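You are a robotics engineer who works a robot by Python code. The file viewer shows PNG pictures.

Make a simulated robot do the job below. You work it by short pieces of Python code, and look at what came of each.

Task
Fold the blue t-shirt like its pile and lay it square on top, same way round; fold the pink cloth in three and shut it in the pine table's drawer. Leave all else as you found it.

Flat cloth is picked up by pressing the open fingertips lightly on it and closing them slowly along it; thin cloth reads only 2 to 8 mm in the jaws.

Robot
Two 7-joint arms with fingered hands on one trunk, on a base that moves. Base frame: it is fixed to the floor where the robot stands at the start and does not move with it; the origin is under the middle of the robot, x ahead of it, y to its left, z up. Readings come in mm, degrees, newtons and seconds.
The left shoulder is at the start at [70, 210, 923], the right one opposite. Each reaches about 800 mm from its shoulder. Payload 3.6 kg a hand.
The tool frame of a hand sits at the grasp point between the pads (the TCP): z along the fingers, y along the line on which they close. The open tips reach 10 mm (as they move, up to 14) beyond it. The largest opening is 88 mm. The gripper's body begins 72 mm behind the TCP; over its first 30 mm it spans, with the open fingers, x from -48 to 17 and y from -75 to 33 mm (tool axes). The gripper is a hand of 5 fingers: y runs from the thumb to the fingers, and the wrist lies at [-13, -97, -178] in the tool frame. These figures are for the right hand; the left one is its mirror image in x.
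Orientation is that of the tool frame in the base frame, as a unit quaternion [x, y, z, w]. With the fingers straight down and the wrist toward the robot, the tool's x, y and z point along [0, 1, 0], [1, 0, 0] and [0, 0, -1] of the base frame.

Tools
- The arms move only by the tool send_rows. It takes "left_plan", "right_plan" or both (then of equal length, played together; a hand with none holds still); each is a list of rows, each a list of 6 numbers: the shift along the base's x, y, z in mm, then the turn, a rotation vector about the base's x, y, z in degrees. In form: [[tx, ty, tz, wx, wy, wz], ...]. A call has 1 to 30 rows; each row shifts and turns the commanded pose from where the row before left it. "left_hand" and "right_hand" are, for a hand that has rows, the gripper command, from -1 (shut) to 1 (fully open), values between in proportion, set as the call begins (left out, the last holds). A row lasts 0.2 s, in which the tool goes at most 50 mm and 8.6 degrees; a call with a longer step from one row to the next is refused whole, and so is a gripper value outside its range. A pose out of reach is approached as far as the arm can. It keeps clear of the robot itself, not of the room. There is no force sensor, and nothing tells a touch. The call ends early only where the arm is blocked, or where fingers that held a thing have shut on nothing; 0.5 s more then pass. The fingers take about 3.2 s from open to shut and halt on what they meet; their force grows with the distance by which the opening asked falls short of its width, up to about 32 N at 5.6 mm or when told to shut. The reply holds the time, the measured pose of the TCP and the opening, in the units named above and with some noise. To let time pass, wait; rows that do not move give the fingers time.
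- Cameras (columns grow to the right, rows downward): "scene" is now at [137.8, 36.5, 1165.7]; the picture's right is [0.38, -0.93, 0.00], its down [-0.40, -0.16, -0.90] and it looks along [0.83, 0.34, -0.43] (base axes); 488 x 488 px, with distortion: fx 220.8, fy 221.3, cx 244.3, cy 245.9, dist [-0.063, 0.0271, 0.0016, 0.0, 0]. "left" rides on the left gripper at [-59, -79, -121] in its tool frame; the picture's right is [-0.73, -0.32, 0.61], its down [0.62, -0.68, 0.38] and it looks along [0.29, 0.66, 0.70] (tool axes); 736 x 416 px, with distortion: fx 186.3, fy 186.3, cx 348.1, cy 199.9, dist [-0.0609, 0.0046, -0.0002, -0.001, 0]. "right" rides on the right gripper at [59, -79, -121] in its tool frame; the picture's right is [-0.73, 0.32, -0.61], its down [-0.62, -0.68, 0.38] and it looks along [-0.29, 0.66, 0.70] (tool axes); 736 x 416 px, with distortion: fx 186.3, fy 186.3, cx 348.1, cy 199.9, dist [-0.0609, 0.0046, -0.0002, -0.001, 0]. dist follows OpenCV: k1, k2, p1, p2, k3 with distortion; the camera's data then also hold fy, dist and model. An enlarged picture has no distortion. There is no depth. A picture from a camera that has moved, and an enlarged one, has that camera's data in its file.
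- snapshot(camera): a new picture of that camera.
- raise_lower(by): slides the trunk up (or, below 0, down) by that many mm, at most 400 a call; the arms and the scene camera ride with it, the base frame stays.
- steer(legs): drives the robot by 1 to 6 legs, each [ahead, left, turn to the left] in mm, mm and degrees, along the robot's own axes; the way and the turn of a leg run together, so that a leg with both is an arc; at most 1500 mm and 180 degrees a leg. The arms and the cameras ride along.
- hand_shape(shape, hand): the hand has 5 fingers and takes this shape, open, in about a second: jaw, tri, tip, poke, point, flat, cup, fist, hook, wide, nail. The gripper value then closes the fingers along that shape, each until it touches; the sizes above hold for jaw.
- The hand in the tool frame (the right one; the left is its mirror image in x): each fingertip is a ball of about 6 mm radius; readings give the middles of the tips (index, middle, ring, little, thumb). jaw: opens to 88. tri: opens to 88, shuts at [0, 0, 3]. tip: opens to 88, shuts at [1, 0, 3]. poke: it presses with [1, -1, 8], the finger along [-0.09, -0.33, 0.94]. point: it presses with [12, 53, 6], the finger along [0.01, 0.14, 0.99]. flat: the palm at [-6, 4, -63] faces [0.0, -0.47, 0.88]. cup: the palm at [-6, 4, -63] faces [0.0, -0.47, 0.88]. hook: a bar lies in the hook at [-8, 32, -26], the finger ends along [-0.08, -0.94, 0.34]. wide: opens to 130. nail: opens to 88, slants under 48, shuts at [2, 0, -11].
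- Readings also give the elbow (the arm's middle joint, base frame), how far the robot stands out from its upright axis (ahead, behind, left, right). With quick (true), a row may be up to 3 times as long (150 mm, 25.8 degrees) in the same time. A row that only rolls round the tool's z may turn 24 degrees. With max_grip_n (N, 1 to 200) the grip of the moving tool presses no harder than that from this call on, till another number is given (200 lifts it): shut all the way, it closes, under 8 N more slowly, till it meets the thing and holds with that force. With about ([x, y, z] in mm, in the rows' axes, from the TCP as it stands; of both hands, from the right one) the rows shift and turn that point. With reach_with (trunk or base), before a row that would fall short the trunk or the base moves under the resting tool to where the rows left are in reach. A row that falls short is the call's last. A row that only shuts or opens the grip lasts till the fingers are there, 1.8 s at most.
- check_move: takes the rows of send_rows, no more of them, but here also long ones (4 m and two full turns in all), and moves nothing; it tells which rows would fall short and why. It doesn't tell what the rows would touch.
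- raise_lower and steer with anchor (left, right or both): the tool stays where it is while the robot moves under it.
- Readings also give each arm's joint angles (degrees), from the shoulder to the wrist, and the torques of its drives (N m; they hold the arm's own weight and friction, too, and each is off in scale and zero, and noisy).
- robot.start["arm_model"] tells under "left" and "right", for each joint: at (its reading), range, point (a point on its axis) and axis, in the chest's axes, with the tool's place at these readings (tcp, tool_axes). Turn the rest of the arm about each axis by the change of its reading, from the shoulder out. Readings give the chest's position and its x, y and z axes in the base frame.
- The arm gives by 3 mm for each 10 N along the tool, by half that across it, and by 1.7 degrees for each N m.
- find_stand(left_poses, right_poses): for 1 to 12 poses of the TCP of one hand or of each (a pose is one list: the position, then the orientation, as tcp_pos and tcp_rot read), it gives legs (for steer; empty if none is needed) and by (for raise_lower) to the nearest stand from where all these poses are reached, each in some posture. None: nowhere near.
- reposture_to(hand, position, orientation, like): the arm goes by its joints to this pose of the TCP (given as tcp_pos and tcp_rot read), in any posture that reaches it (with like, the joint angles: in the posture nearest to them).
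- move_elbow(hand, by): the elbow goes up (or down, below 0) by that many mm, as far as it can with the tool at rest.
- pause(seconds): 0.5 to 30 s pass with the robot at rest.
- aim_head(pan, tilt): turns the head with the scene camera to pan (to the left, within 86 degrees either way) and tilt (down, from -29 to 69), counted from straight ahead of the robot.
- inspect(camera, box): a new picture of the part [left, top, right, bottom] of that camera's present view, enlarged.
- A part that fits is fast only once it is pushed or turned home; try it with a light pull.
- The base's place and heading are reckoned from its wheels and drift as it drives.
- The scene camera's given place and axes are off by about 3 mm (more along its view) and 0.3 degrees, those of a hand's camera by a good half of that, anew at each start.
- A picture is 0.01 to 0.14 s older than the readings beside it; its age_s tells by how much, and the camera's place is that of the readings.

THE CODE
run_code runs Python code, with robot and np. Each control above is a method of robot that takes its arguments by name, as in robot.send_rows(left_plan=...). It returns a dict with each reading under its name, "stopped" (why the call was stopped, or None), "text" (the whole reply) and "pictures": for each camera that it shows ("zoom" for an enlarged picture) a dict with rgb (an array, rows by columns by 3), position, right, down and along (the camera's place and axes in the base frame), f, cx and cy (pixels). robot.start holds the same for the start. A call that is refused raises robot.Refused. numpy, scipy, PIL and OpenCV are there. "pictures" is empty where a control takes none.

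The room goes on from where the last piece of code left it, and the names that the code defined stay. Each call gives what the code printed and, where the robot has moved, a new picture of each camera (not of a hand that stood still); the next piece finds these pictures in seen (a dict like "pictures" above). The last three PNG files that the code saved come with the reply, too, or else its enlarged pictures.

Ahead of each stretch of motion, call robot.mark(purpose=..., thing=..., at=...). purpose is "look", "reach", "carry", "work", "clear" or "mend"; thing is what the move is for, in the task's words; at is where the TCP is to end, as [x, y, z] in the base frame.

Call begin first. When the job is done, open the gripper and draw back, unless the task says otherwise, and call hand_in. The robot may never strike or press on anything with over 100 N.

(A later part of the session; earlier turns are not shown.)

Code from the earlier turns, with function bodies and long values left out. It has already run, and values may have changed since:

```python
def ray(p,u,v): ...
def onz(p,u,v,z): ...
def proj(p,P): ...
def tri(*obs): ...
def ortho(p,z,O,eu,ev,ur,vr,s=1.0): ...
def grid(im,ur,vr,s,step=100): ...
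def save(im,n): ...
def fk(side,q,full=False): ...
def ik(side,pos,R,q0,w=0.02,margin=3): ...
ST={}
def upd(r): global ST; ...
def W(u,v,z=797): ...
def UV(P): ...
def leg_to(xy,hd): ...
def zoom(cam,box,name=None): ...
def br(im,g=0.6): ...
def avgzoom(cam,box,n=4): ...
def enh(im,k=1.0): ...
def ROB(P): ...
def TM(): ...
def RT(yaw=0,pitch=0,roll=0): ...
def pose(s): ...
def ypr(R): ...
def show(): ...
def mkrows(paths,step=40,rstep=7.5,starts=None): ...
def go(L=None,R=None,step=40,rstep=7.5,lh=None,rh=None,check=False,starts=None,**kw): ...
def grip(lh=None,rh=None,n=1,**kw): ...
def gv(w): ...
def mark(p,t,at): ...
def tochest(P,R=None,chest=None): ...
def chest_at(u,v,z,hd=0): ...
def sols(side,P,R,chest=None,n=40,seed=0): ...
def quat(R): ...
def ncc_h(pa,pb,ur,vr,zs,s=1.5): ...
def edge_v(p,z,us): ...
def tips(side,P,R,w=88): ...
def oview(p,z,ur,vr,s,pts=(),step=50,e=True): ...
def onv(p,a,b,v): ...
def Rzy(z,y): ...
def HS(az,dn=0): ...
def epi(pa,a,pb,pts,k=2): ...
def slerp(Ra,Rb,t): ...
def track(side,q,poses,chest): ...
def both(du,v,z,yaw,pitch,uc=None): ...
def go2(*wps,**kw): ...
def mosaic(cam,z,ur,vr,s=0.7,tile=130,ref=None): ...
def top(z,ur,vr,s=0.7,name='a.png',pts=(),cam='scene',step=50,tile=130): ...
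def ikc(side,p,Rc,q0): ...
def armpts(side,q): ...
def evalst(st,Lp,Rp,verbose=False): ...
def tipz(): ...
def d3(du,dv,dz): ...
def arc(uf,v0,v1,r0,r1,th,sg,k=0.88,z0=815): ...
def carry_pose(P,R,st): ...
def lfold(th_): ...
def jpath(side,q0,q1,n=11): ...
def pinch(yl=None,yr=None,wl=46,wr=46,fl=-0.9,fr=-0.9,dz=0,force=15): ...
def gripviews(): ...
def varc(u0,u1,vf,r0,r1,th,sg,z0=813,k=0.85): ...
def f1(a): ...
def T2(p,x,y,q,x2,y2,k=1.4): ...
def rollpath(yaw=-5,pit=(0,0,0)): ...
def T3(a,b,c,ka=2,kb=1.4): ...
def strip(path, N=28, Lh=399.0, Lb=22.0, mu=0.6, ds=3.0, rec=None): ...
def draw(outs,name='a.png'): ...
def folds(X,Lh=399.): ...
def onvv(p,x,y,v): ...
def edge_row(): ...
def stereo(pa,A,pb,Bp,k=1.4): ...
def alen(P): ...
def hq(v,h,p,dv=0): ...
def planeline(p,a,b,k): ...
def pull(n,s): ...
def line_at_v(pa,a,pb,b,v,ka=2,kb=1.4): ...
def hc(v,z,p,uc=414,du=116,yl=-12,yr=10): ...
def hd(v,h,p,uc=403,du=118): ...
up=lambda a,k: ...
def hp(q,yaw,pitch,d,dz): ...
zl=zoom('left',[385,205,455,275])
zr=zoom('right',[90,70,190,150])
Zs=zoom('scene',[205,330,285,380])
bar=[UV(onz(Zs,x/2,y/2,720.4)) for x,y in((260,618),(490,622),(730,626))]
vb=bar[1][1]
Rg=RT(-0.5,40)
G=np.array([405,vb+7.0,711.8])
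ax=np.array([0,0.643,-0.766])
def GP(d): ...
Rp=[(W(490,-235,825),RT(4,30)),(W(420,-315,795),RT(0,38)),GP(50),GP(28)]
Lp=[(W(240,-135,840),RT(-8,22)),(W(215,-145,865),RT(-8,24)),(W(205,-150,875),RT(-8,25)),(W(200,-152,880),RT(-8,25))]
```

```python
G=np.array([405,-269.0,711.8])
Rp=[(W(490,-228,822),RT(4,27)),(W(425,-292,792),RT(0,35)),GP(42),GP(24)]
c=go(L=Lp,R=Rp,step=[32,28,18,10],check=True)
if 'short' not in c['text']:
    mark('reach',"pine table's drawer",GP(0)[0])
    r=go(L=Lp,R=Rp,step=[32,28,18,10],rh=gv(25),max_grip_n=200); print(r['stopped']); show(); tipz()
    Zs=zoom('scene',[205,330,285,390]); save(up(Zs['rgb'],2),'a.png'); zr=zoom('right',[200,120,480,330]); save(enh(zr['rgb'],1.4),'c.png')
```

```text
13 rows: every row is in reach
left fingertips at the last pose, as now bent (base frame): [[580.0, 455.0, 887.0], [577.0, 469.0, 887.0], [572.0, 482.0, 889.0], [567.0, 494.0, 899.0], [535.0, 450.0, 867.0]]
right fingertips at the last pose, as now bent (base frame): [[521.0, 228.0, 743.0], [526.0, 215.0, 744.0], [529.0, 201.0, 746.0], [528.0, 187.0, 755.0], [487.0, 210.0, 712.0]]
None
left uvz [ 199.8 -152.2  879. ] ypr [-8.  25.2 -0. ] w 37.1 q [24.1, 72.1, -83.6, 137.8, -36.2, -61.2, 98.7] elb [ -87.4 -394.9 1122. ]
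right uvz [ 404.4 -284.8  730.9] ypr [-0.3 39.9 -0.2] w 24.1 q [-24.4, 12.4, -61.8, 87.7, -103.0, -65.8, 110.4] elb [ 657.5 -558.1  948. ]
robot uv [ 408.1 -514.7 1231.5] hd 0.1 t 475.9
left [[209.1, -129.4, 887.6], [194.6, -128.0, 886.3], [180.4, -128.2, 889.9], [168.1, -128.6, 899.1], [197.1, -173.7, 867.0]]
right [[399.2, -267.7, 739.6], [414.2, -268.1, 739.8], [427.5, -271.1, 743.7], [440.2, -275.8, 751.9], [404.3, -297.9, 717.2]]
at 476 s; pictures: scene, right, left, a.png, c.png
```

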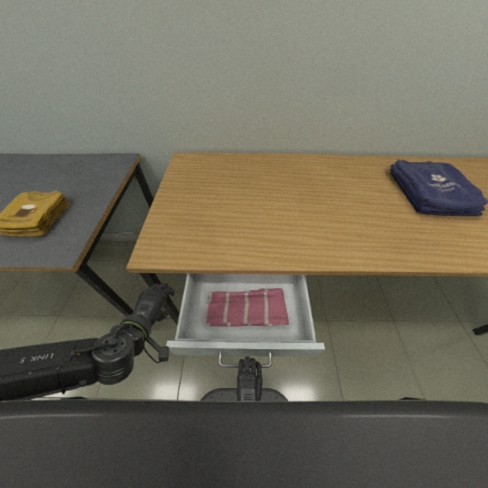

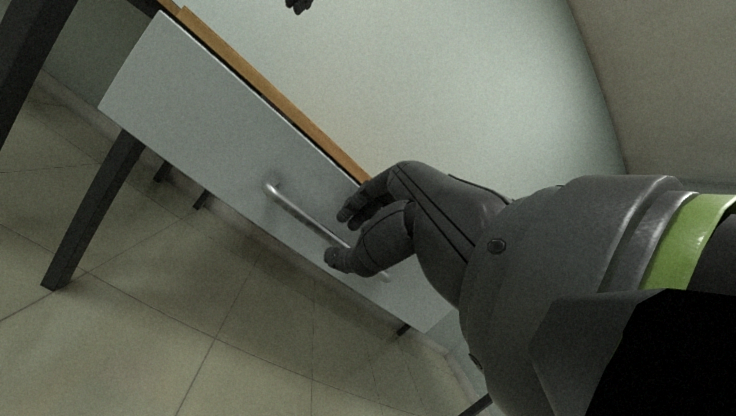

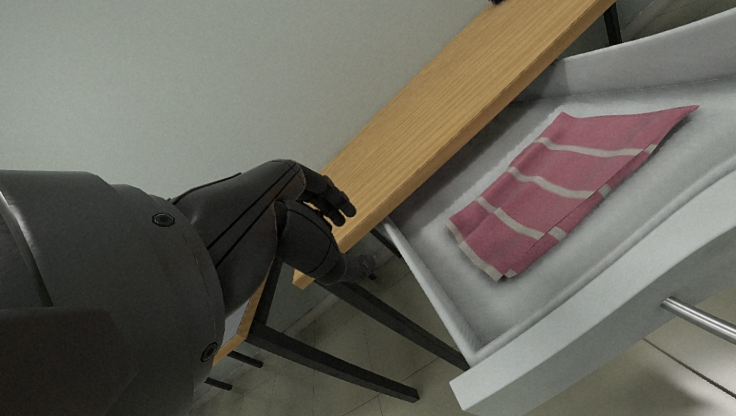

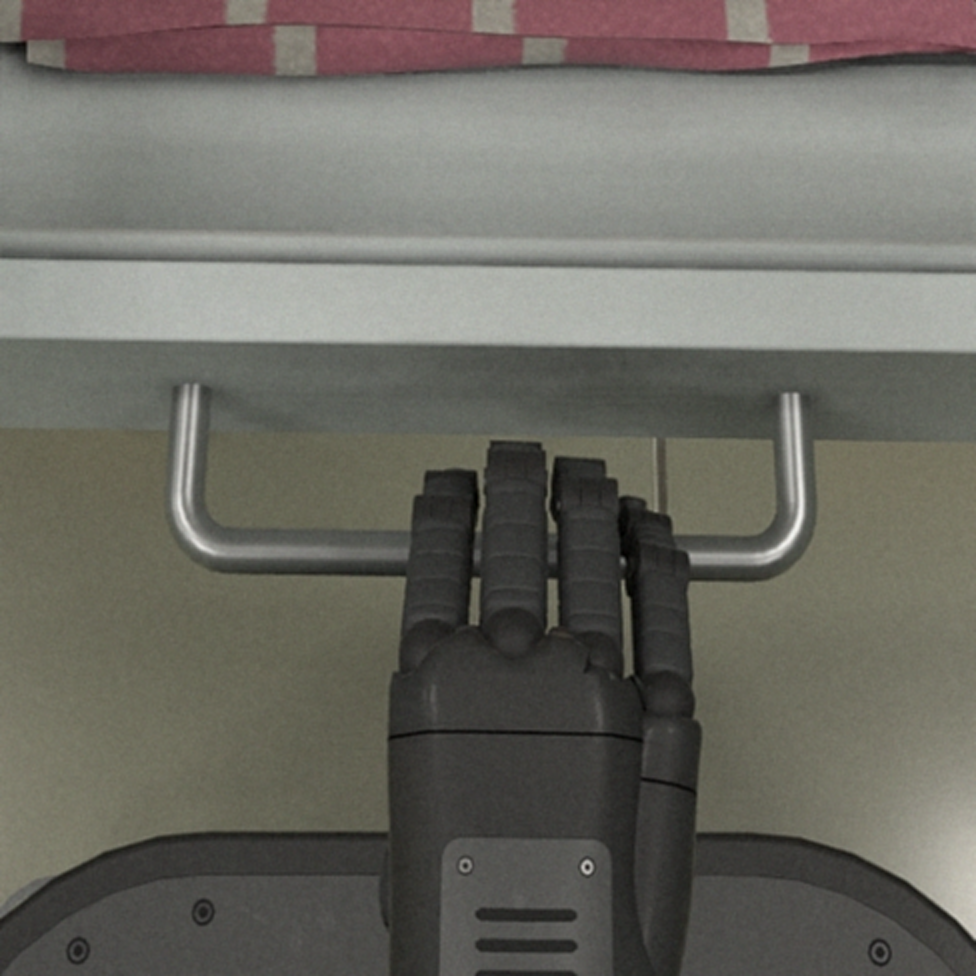

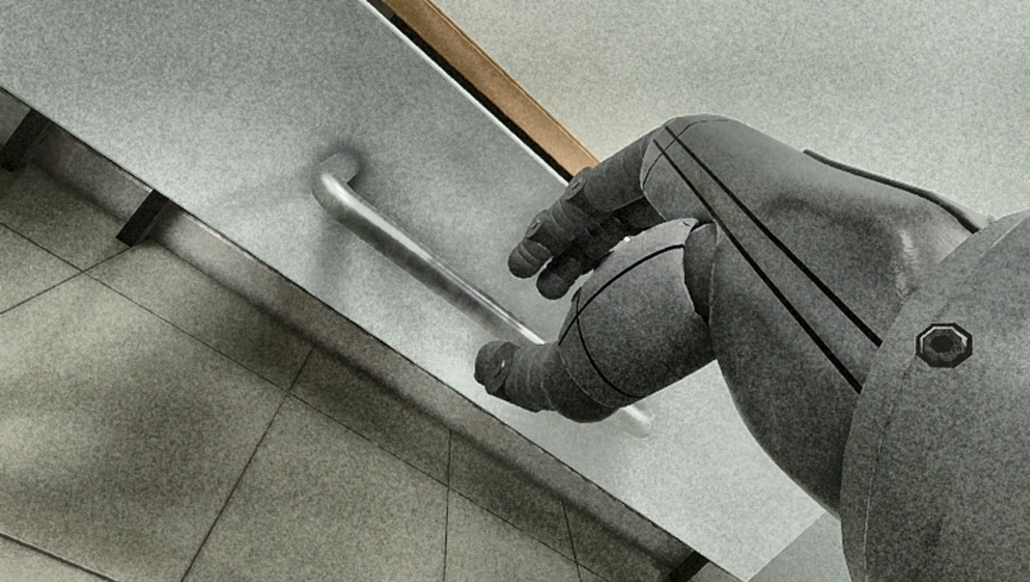

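```python
r=go(R=[GP(2)],step=8); r=grip(rh=-1,n=1); show(); tipz()
p0=UV(pose('right')[0]); print(p0)
mark('work',"pine table's drawer",W(407,-16,713))
S=[4,8,12]+[15]*12+[12,8]
r=upd(robot.send_rows(right_plan=[d3(0.0085*s,s,0) for s in S])); print(r['stopped'],sum(S),p0[1]+sum(S)); show(); print(ST['right_joint torques'])
Zs=zoom('scene',[190,250,300,330]); save(up(Zs['rgb'],2),'a.png'); zr=zoom('right',[200,120,480,330]); save(enh(zr['rgb'],1.4),'c.png')
```

```text
left uvz [ 199.9 -151.1  879.1] ypr [-8.  25.2 -0. ] w 37.1 q [24.2, 72.1, -83.5, 137.8, -36.1, -61.2, 98.6] elb [ -87.4 -394.9 1122. ]
right uvz [ 405.9 -269.3  712.9] ypr [-0.3 39.8 -0. ] w 0.0 q [-21.6, 11.1, -61.1, 83.0, -102.5, -65.0, 113.2] elb [ 651.1 -544.   942. ]
robot uv [ 408.1 -514.6 1231.4] hd 0.1 t 478.4
left [[209.1, -128.2, 887.7], [194.6, -126.9, 886.4], [180.4, -127.0, 890.0], [168.1, -127.4, 899.2], [197.1, -172.6, 867.1]]
right [[401.0, -262.8, 712.2], [414.3, -267.7, 711.4], [428.5, -268.9, 714.1], [441.2, -269.3, 727.0], [405.8, -271.2, 709.0]]
[ 405.9 -269.3  712.9]
None 224 -45.30101044386589
left uvz [ 199.8 -151.7  879.1] ypr [-8.  25.2 -0. ] w 37.1 q [24.1, 72.1, -83.5, 137.7, -36.1, -61.2, 98.6] elb [ -87.4 -394.9 1122. ]
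right uvz [407.6 -51.2 709.8] ypr [ 0.2 39.8 -0.4] w 0.0 q [2.9, 3.3, -50.4, 67.6, -88.6, -47.3, 109.2] elb [ 611.3 -410.6  925. ]
robot uv [ 408.1 -514.7 1231.4] hd 0.1 t 482.4
[14.0, -3.95, 4.13, 10.15, -1.85, -1.19, 0.27]
at 482 s; pictures: scene, right, a.png, c.png
```

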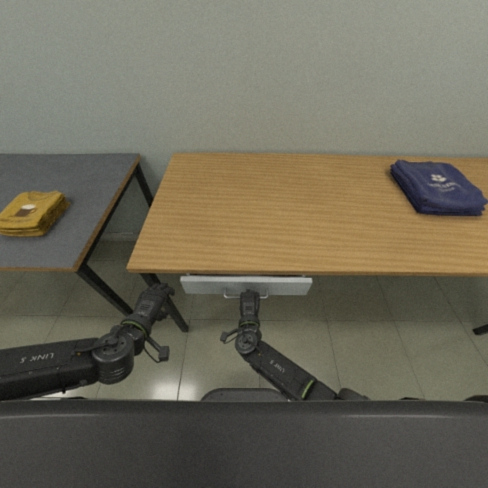

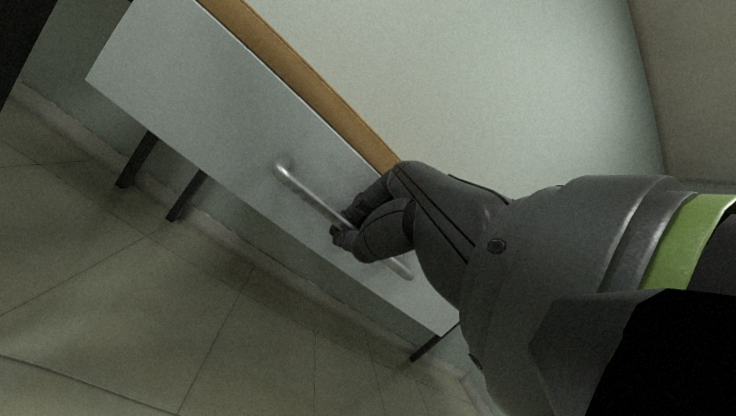

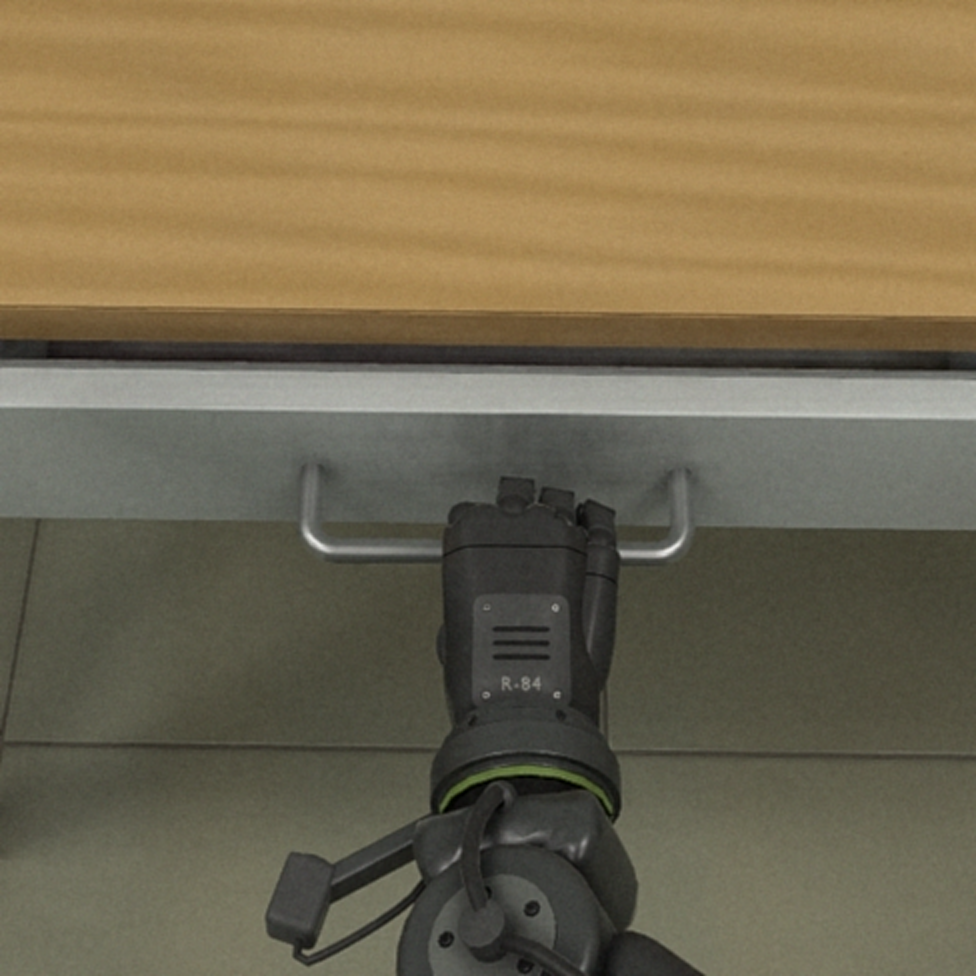

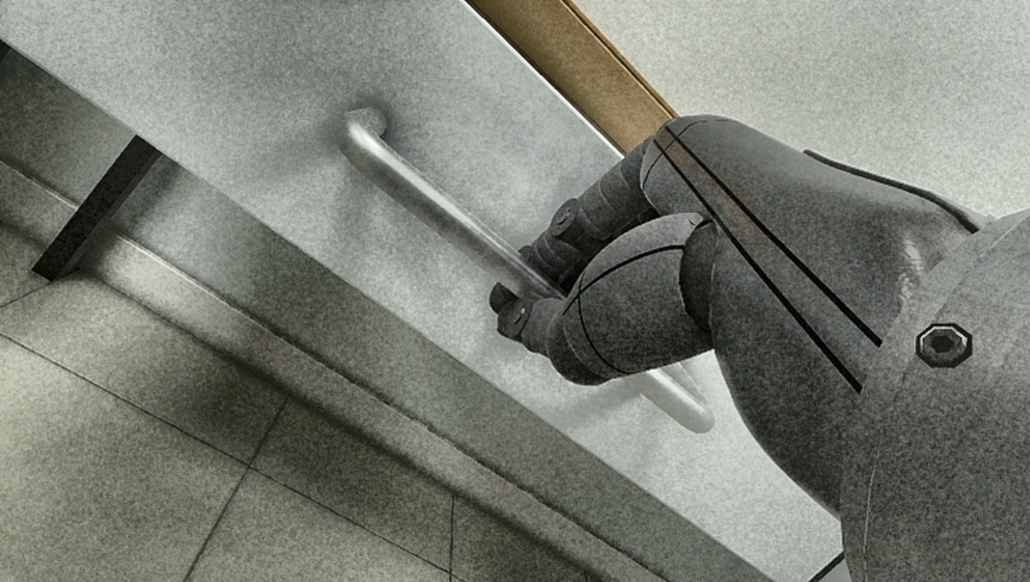

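```python
print([UV(onz(Zs,x/2,y/2,720.4)) for x,y in((350,550),(420,551),(640,555))])
print('panel top front',[UV(onz(Zs,x/2,y/2,773)) for x,y in((100,408),(500,414),(900,421))])
print('table edge',[UV(onz(Zs,x/2,y/2,777)) for x,y in((100,341),(500,346),(900,351))])
tipz()
```

```text
[array([351.9, -60.1, 720.4]), array([379.7, -60.4, 720.4]), array([466.7, -61.7, 720.4])]
panel top front [array([256.8, -26.1, 773. ]), array([410.9, -28. , 773. ]), array([564.5, -30.3, 773. ])]
table edge [array([254. ,   1.4, 777. ]), array([411. ,  -0.2, 777. ]), array([567.5,  -1.8, 777. ])]
left [[209.1, -128.8, 887.7], [194.6, -127.5, 886.4], [180.4, -127.7, 890.0], [168.1, -128.1, 899.2], [197.1, -173.2, 867.1]]
right [[402.6, -48.2, 708.5], [416.4, -53.8, 707.5], [429.5, -53.1, 709.7], [442.8, -52.5, 722.6], [407.2, -52.7, 707.4]]
at 482 s; pictures: none, as the robot has not moved
```

```python
S=[7,8,8,6,4,3,2,2]
r=upd(robot.send_rows(right_plan=[d3(0.0085*s,s,0) for s in S])); print(r['stopped'],sum(S)); show(); print(ST['right_joint torques'])
Zs=zoom('scene',[190,250,300,330]); save(up(Zs['rgb'],2),'a.png'); zr=zoom('right',[200,120,480,330]); save(enh(zr['rgb'],1.4),'c.png')
```

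```text
None 40
left uvz [ 199.8 -152.1  879.3] ypr [-8.  25.3 -0.1] w 37.1 q [24.2, 72.1, -83.5, 137.7, -36.1, -61.2, 98.6] elb [ -87.4 -394.9 1122. ]
right uvz [407.5 -13.  709.6] ypr [ 0.2 39.8 -0.2] w 0.0 q [8.6, 1.1, -49.4, 60.7, -87.8, -44.7, 111.3] elb [ 600.1 -380.8  931. ]
robot uv [ 408.1 -514.8 1231.4] hd 0.1 t 484.5
[18.45, -5.07, 5.05, 10.07, -2.22, -1.69, 0.32]
at 484 s; pictures: scene, right, a.png, c.png
```

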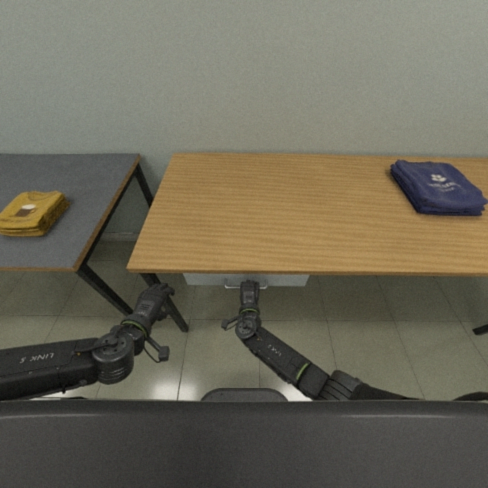

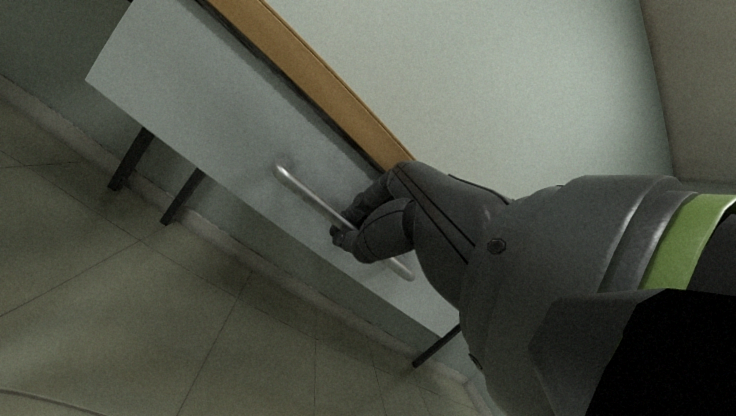

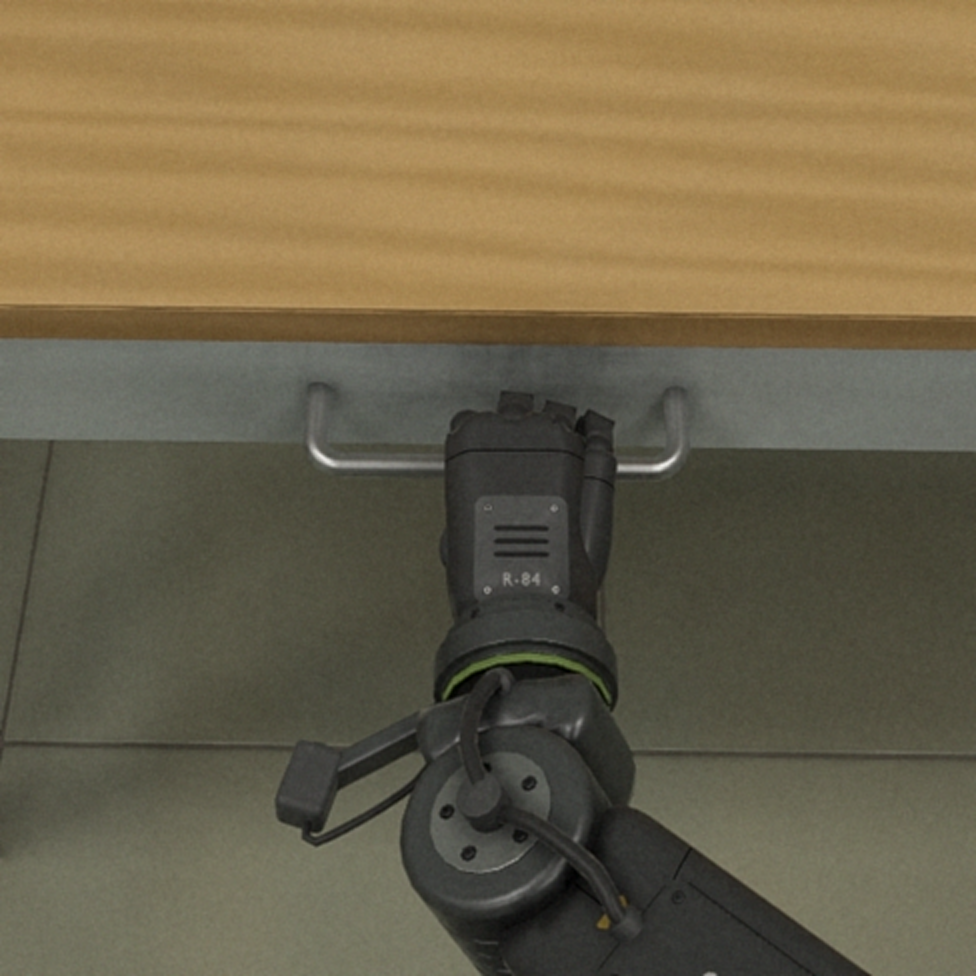

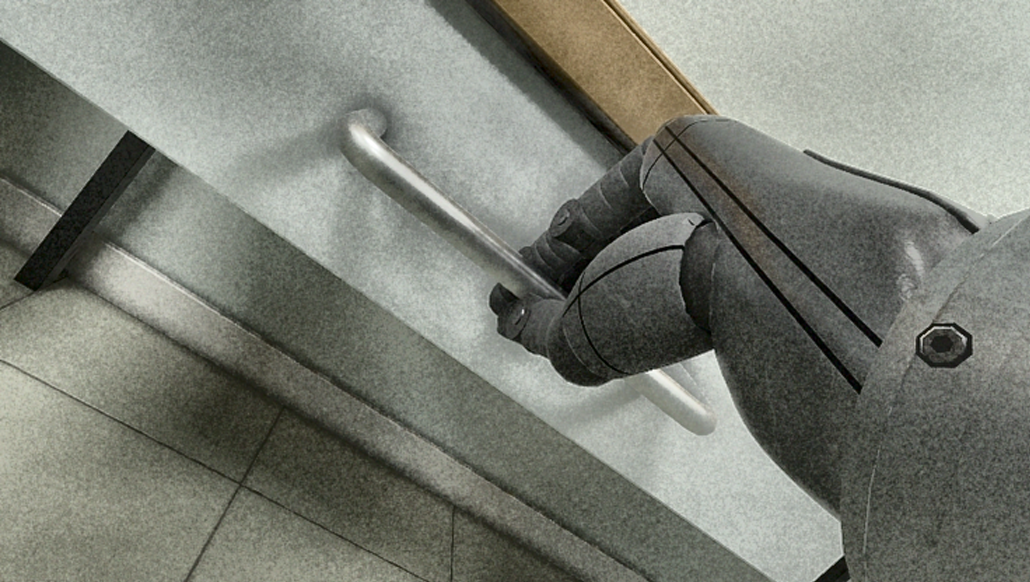

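```python
print([UV(onz(Zs,x/2,y/2,720.4)) for x,y in((350,464),(420,465),(640,469))])
print('table edge',[UV(onz(Zs,x/2,y/2,777)) for x,y in((100,340),(500,345),(900,350))])
```

```text
[array([350.2, -22.7, 720.4]), array([378.8, -23. , 720.4]), array([468.4, -24.4, 720.4])]
table edge [array([253.9,   1.5, 777. ]), array([411.,  -0., 777.]), array([567.6,  -1.6, 777. ])]
at 484 s; pictures: none, as the robot has not moved
```

```python
mark('clear',"pine table's drawer",W(560,-170,860))
r=upd(robot.send_rows(right_plan=[d3(0,-4.5,0),d3(0,-4.5,0),d3(0,-1,0),[0]*6,[0]*6],right_hand=gv(25))); print(r['stopped']); show(); tipz()
zr=zoom('right',[200,120,480,330]); save(enh(zr['rgb'],1.4),'c.png')
```

```text
None
left uvz [ 199.8 -151.2  878.8] ypr [-8.  25.2 -0. ] w 37.1 q [24.1, 72.1, -83.5, 137.8, -36.2, -61.2, 98.7] elb [ -87.4 -394.9 1122. ]
right uvz [408.4 -15.9 712.5] ypr [-0.5 39.9 -0.2] w 24.5 q [7.6, 1.3, -49.1, 62.4, -87.6, -45.5, 110.2] elb [ 601.5 -385.6  930. ]
robot uv [ 408.1 -514.7 1231.5] hd 0.1 t 486.0
left [[209.1, -128.3, 887.4], [194.5, -127.0, 886.1], [180.4, -127.1, 889.7], [168.1, -127.5, 898.9], [197.1, -172.6, 866.8]]
right [[403.8, -0.3, 721.5], [417.4, -0.3, 722.3], [431.0, -1.5, 724.8], [444.4, -6.2, 734.2], [408.5, -29.4, 698.9]]
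at 486 s; pictures: scene, right, c.png
```

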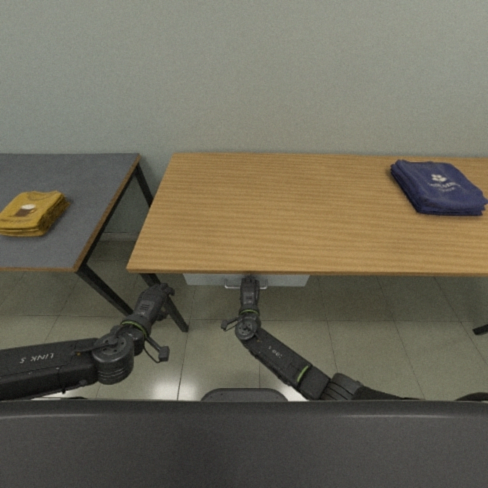

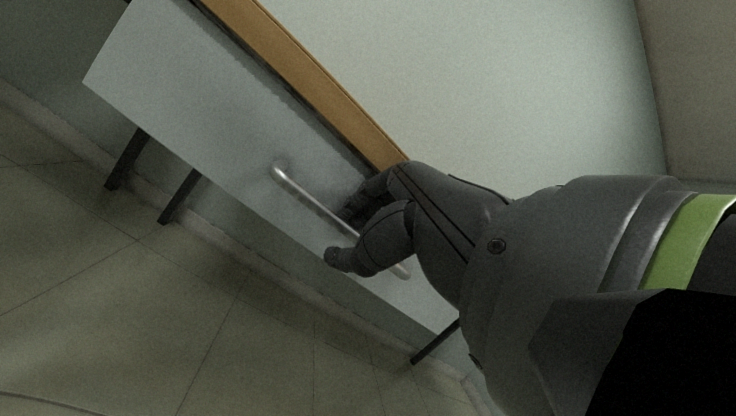

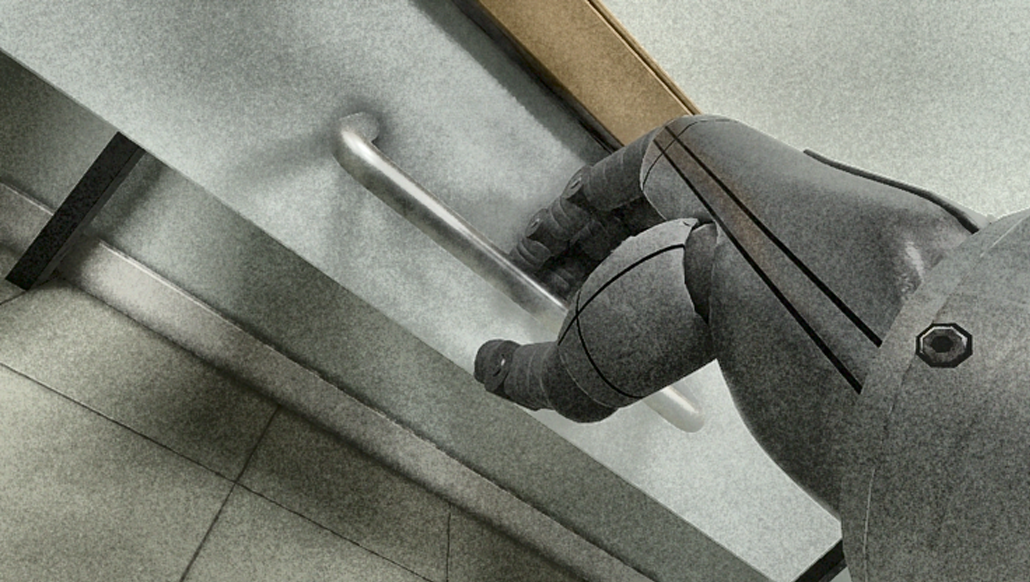

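```python
q=UV(pose('right')[0])
R1=[(W(*(q-ax*30)),Rg),(W(*(q-ax*70)),Rg)]
R2=[(W(470,-125,815),RT(4,34)),(W(600,-160,875),RT(8,26))]
c=go(R=R1+R2,step=30,check=True)
if 'short' not in c['text']:
    mark('clear',"pine table's drawer",R2[-1][0])
    r=go(R=R1,step=[10,20]); print(r['stopped'])
    if not r['stopped']:
        pl=pose('left'); r=go(L=[pl,pl],R=R2,step=24,lh=1,rh=1); print(r['stopped'])
    show()
    Zs=zoom('scene',[190,250,300,330]); save(up(Zs['rgb'],2),'a.png')
    zp=zoom('scene',[380,135,488,240]); save(up(zp['rgb'],2),'b.png')
```

```text
13 rows: every row is in reach
right fingertips at the last pose, as now bent (base frame): [[701.0, 90.0, 881.0], [708.0, 78.0, 881.0], [714.0, 65.0, 884.0], [718.0, 52.0, 893.0], [674.0, 70.0, 865.0]]
None
None
left uvz [ 199.6 -151.6  879.7] ypr [-8.2 25.1 -0.1] w 83.3 q [24.2, 72.4, -83.5, 137.9, -36.1, -61.0, 98.8] elb [ -87.8 -395.8 1123. ]
right uvz [ 599.4 -160.1  875.2] ypr [ 8.  26.3  0.3] w 81.6 q [-26.6, 54.0, -28.5, 138.0, -33.7, -47.0, 72.4] elb [ 857.2 -506.8 1048. ]
robot uv [ 408.1 -514.7 1230.9] hd 0.1 t 491.5
at 493 s; pictures: scene, right, left, a.png, b.png
```

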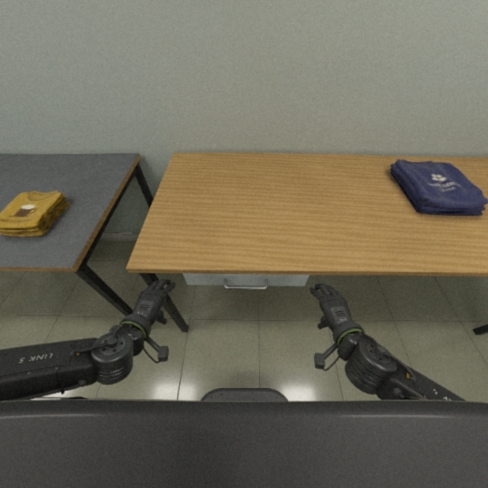

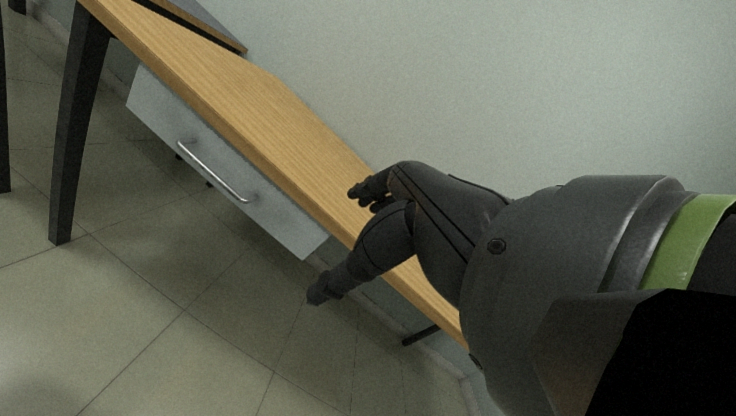

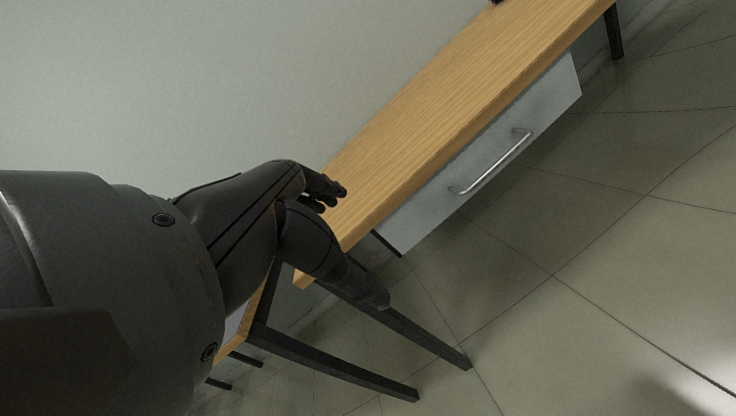

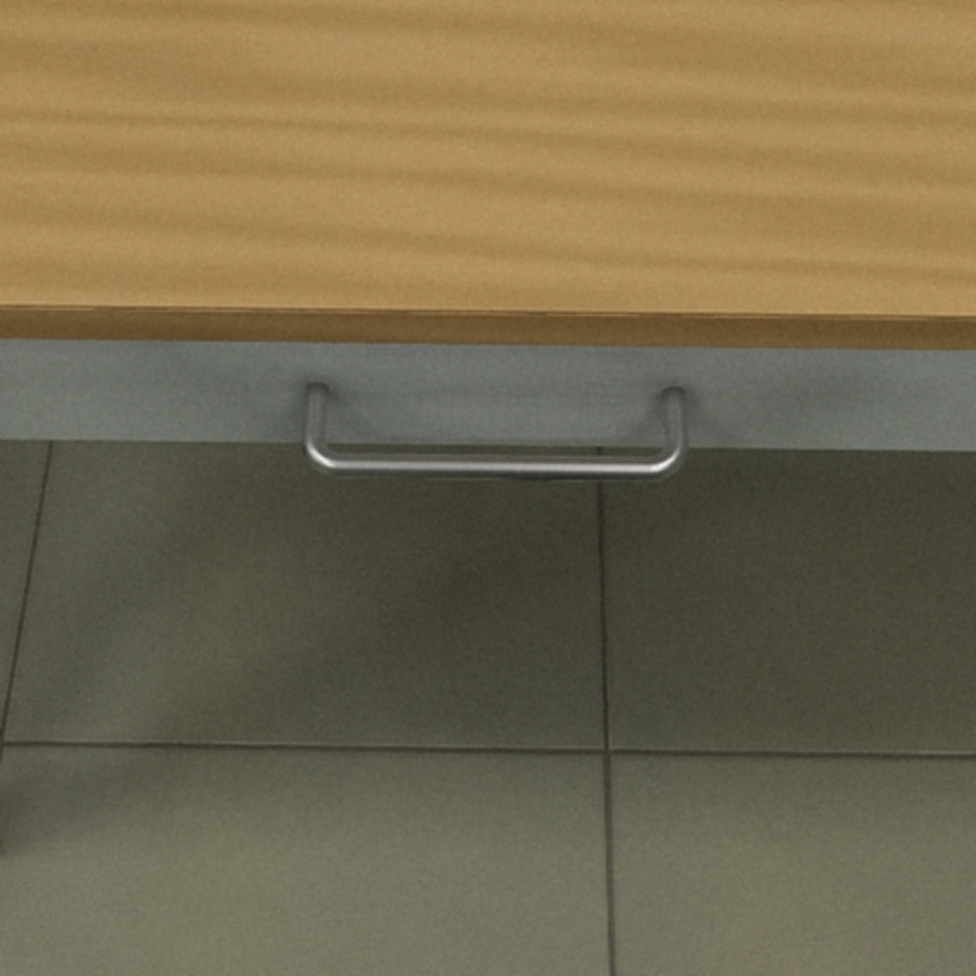

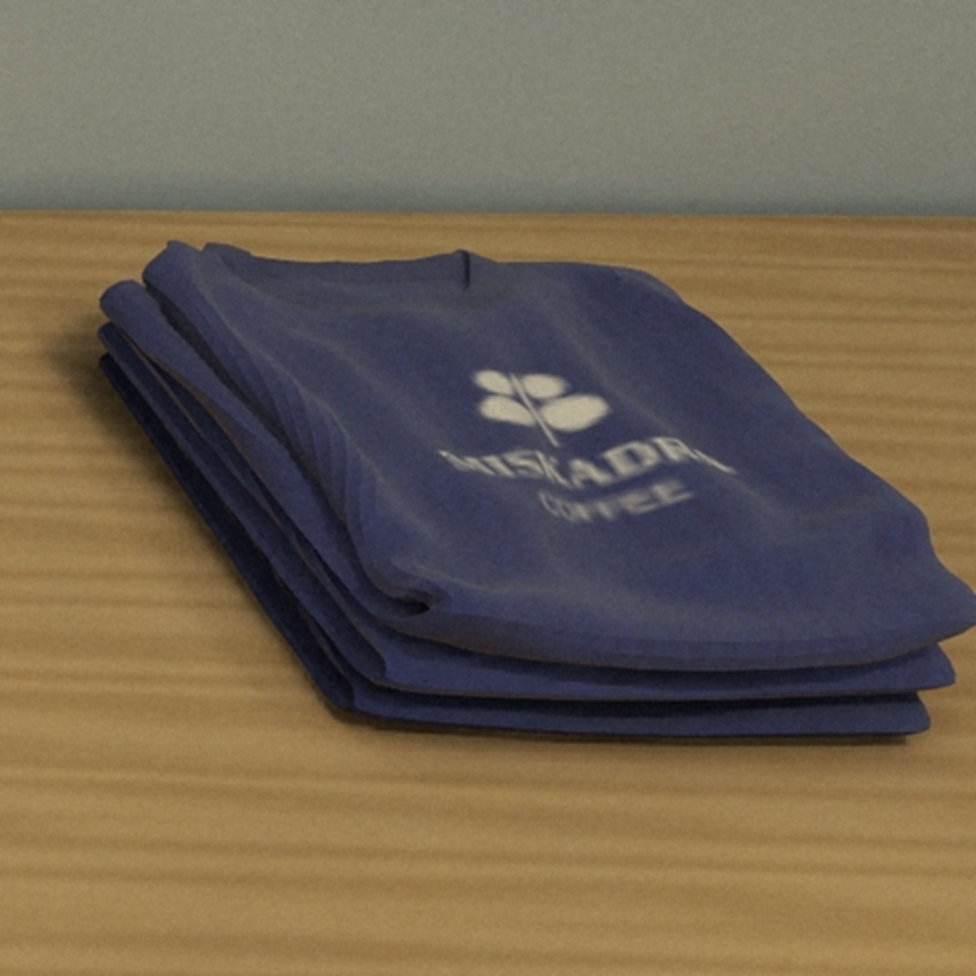

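Request:
hand_in()

```text
Handed in.
```

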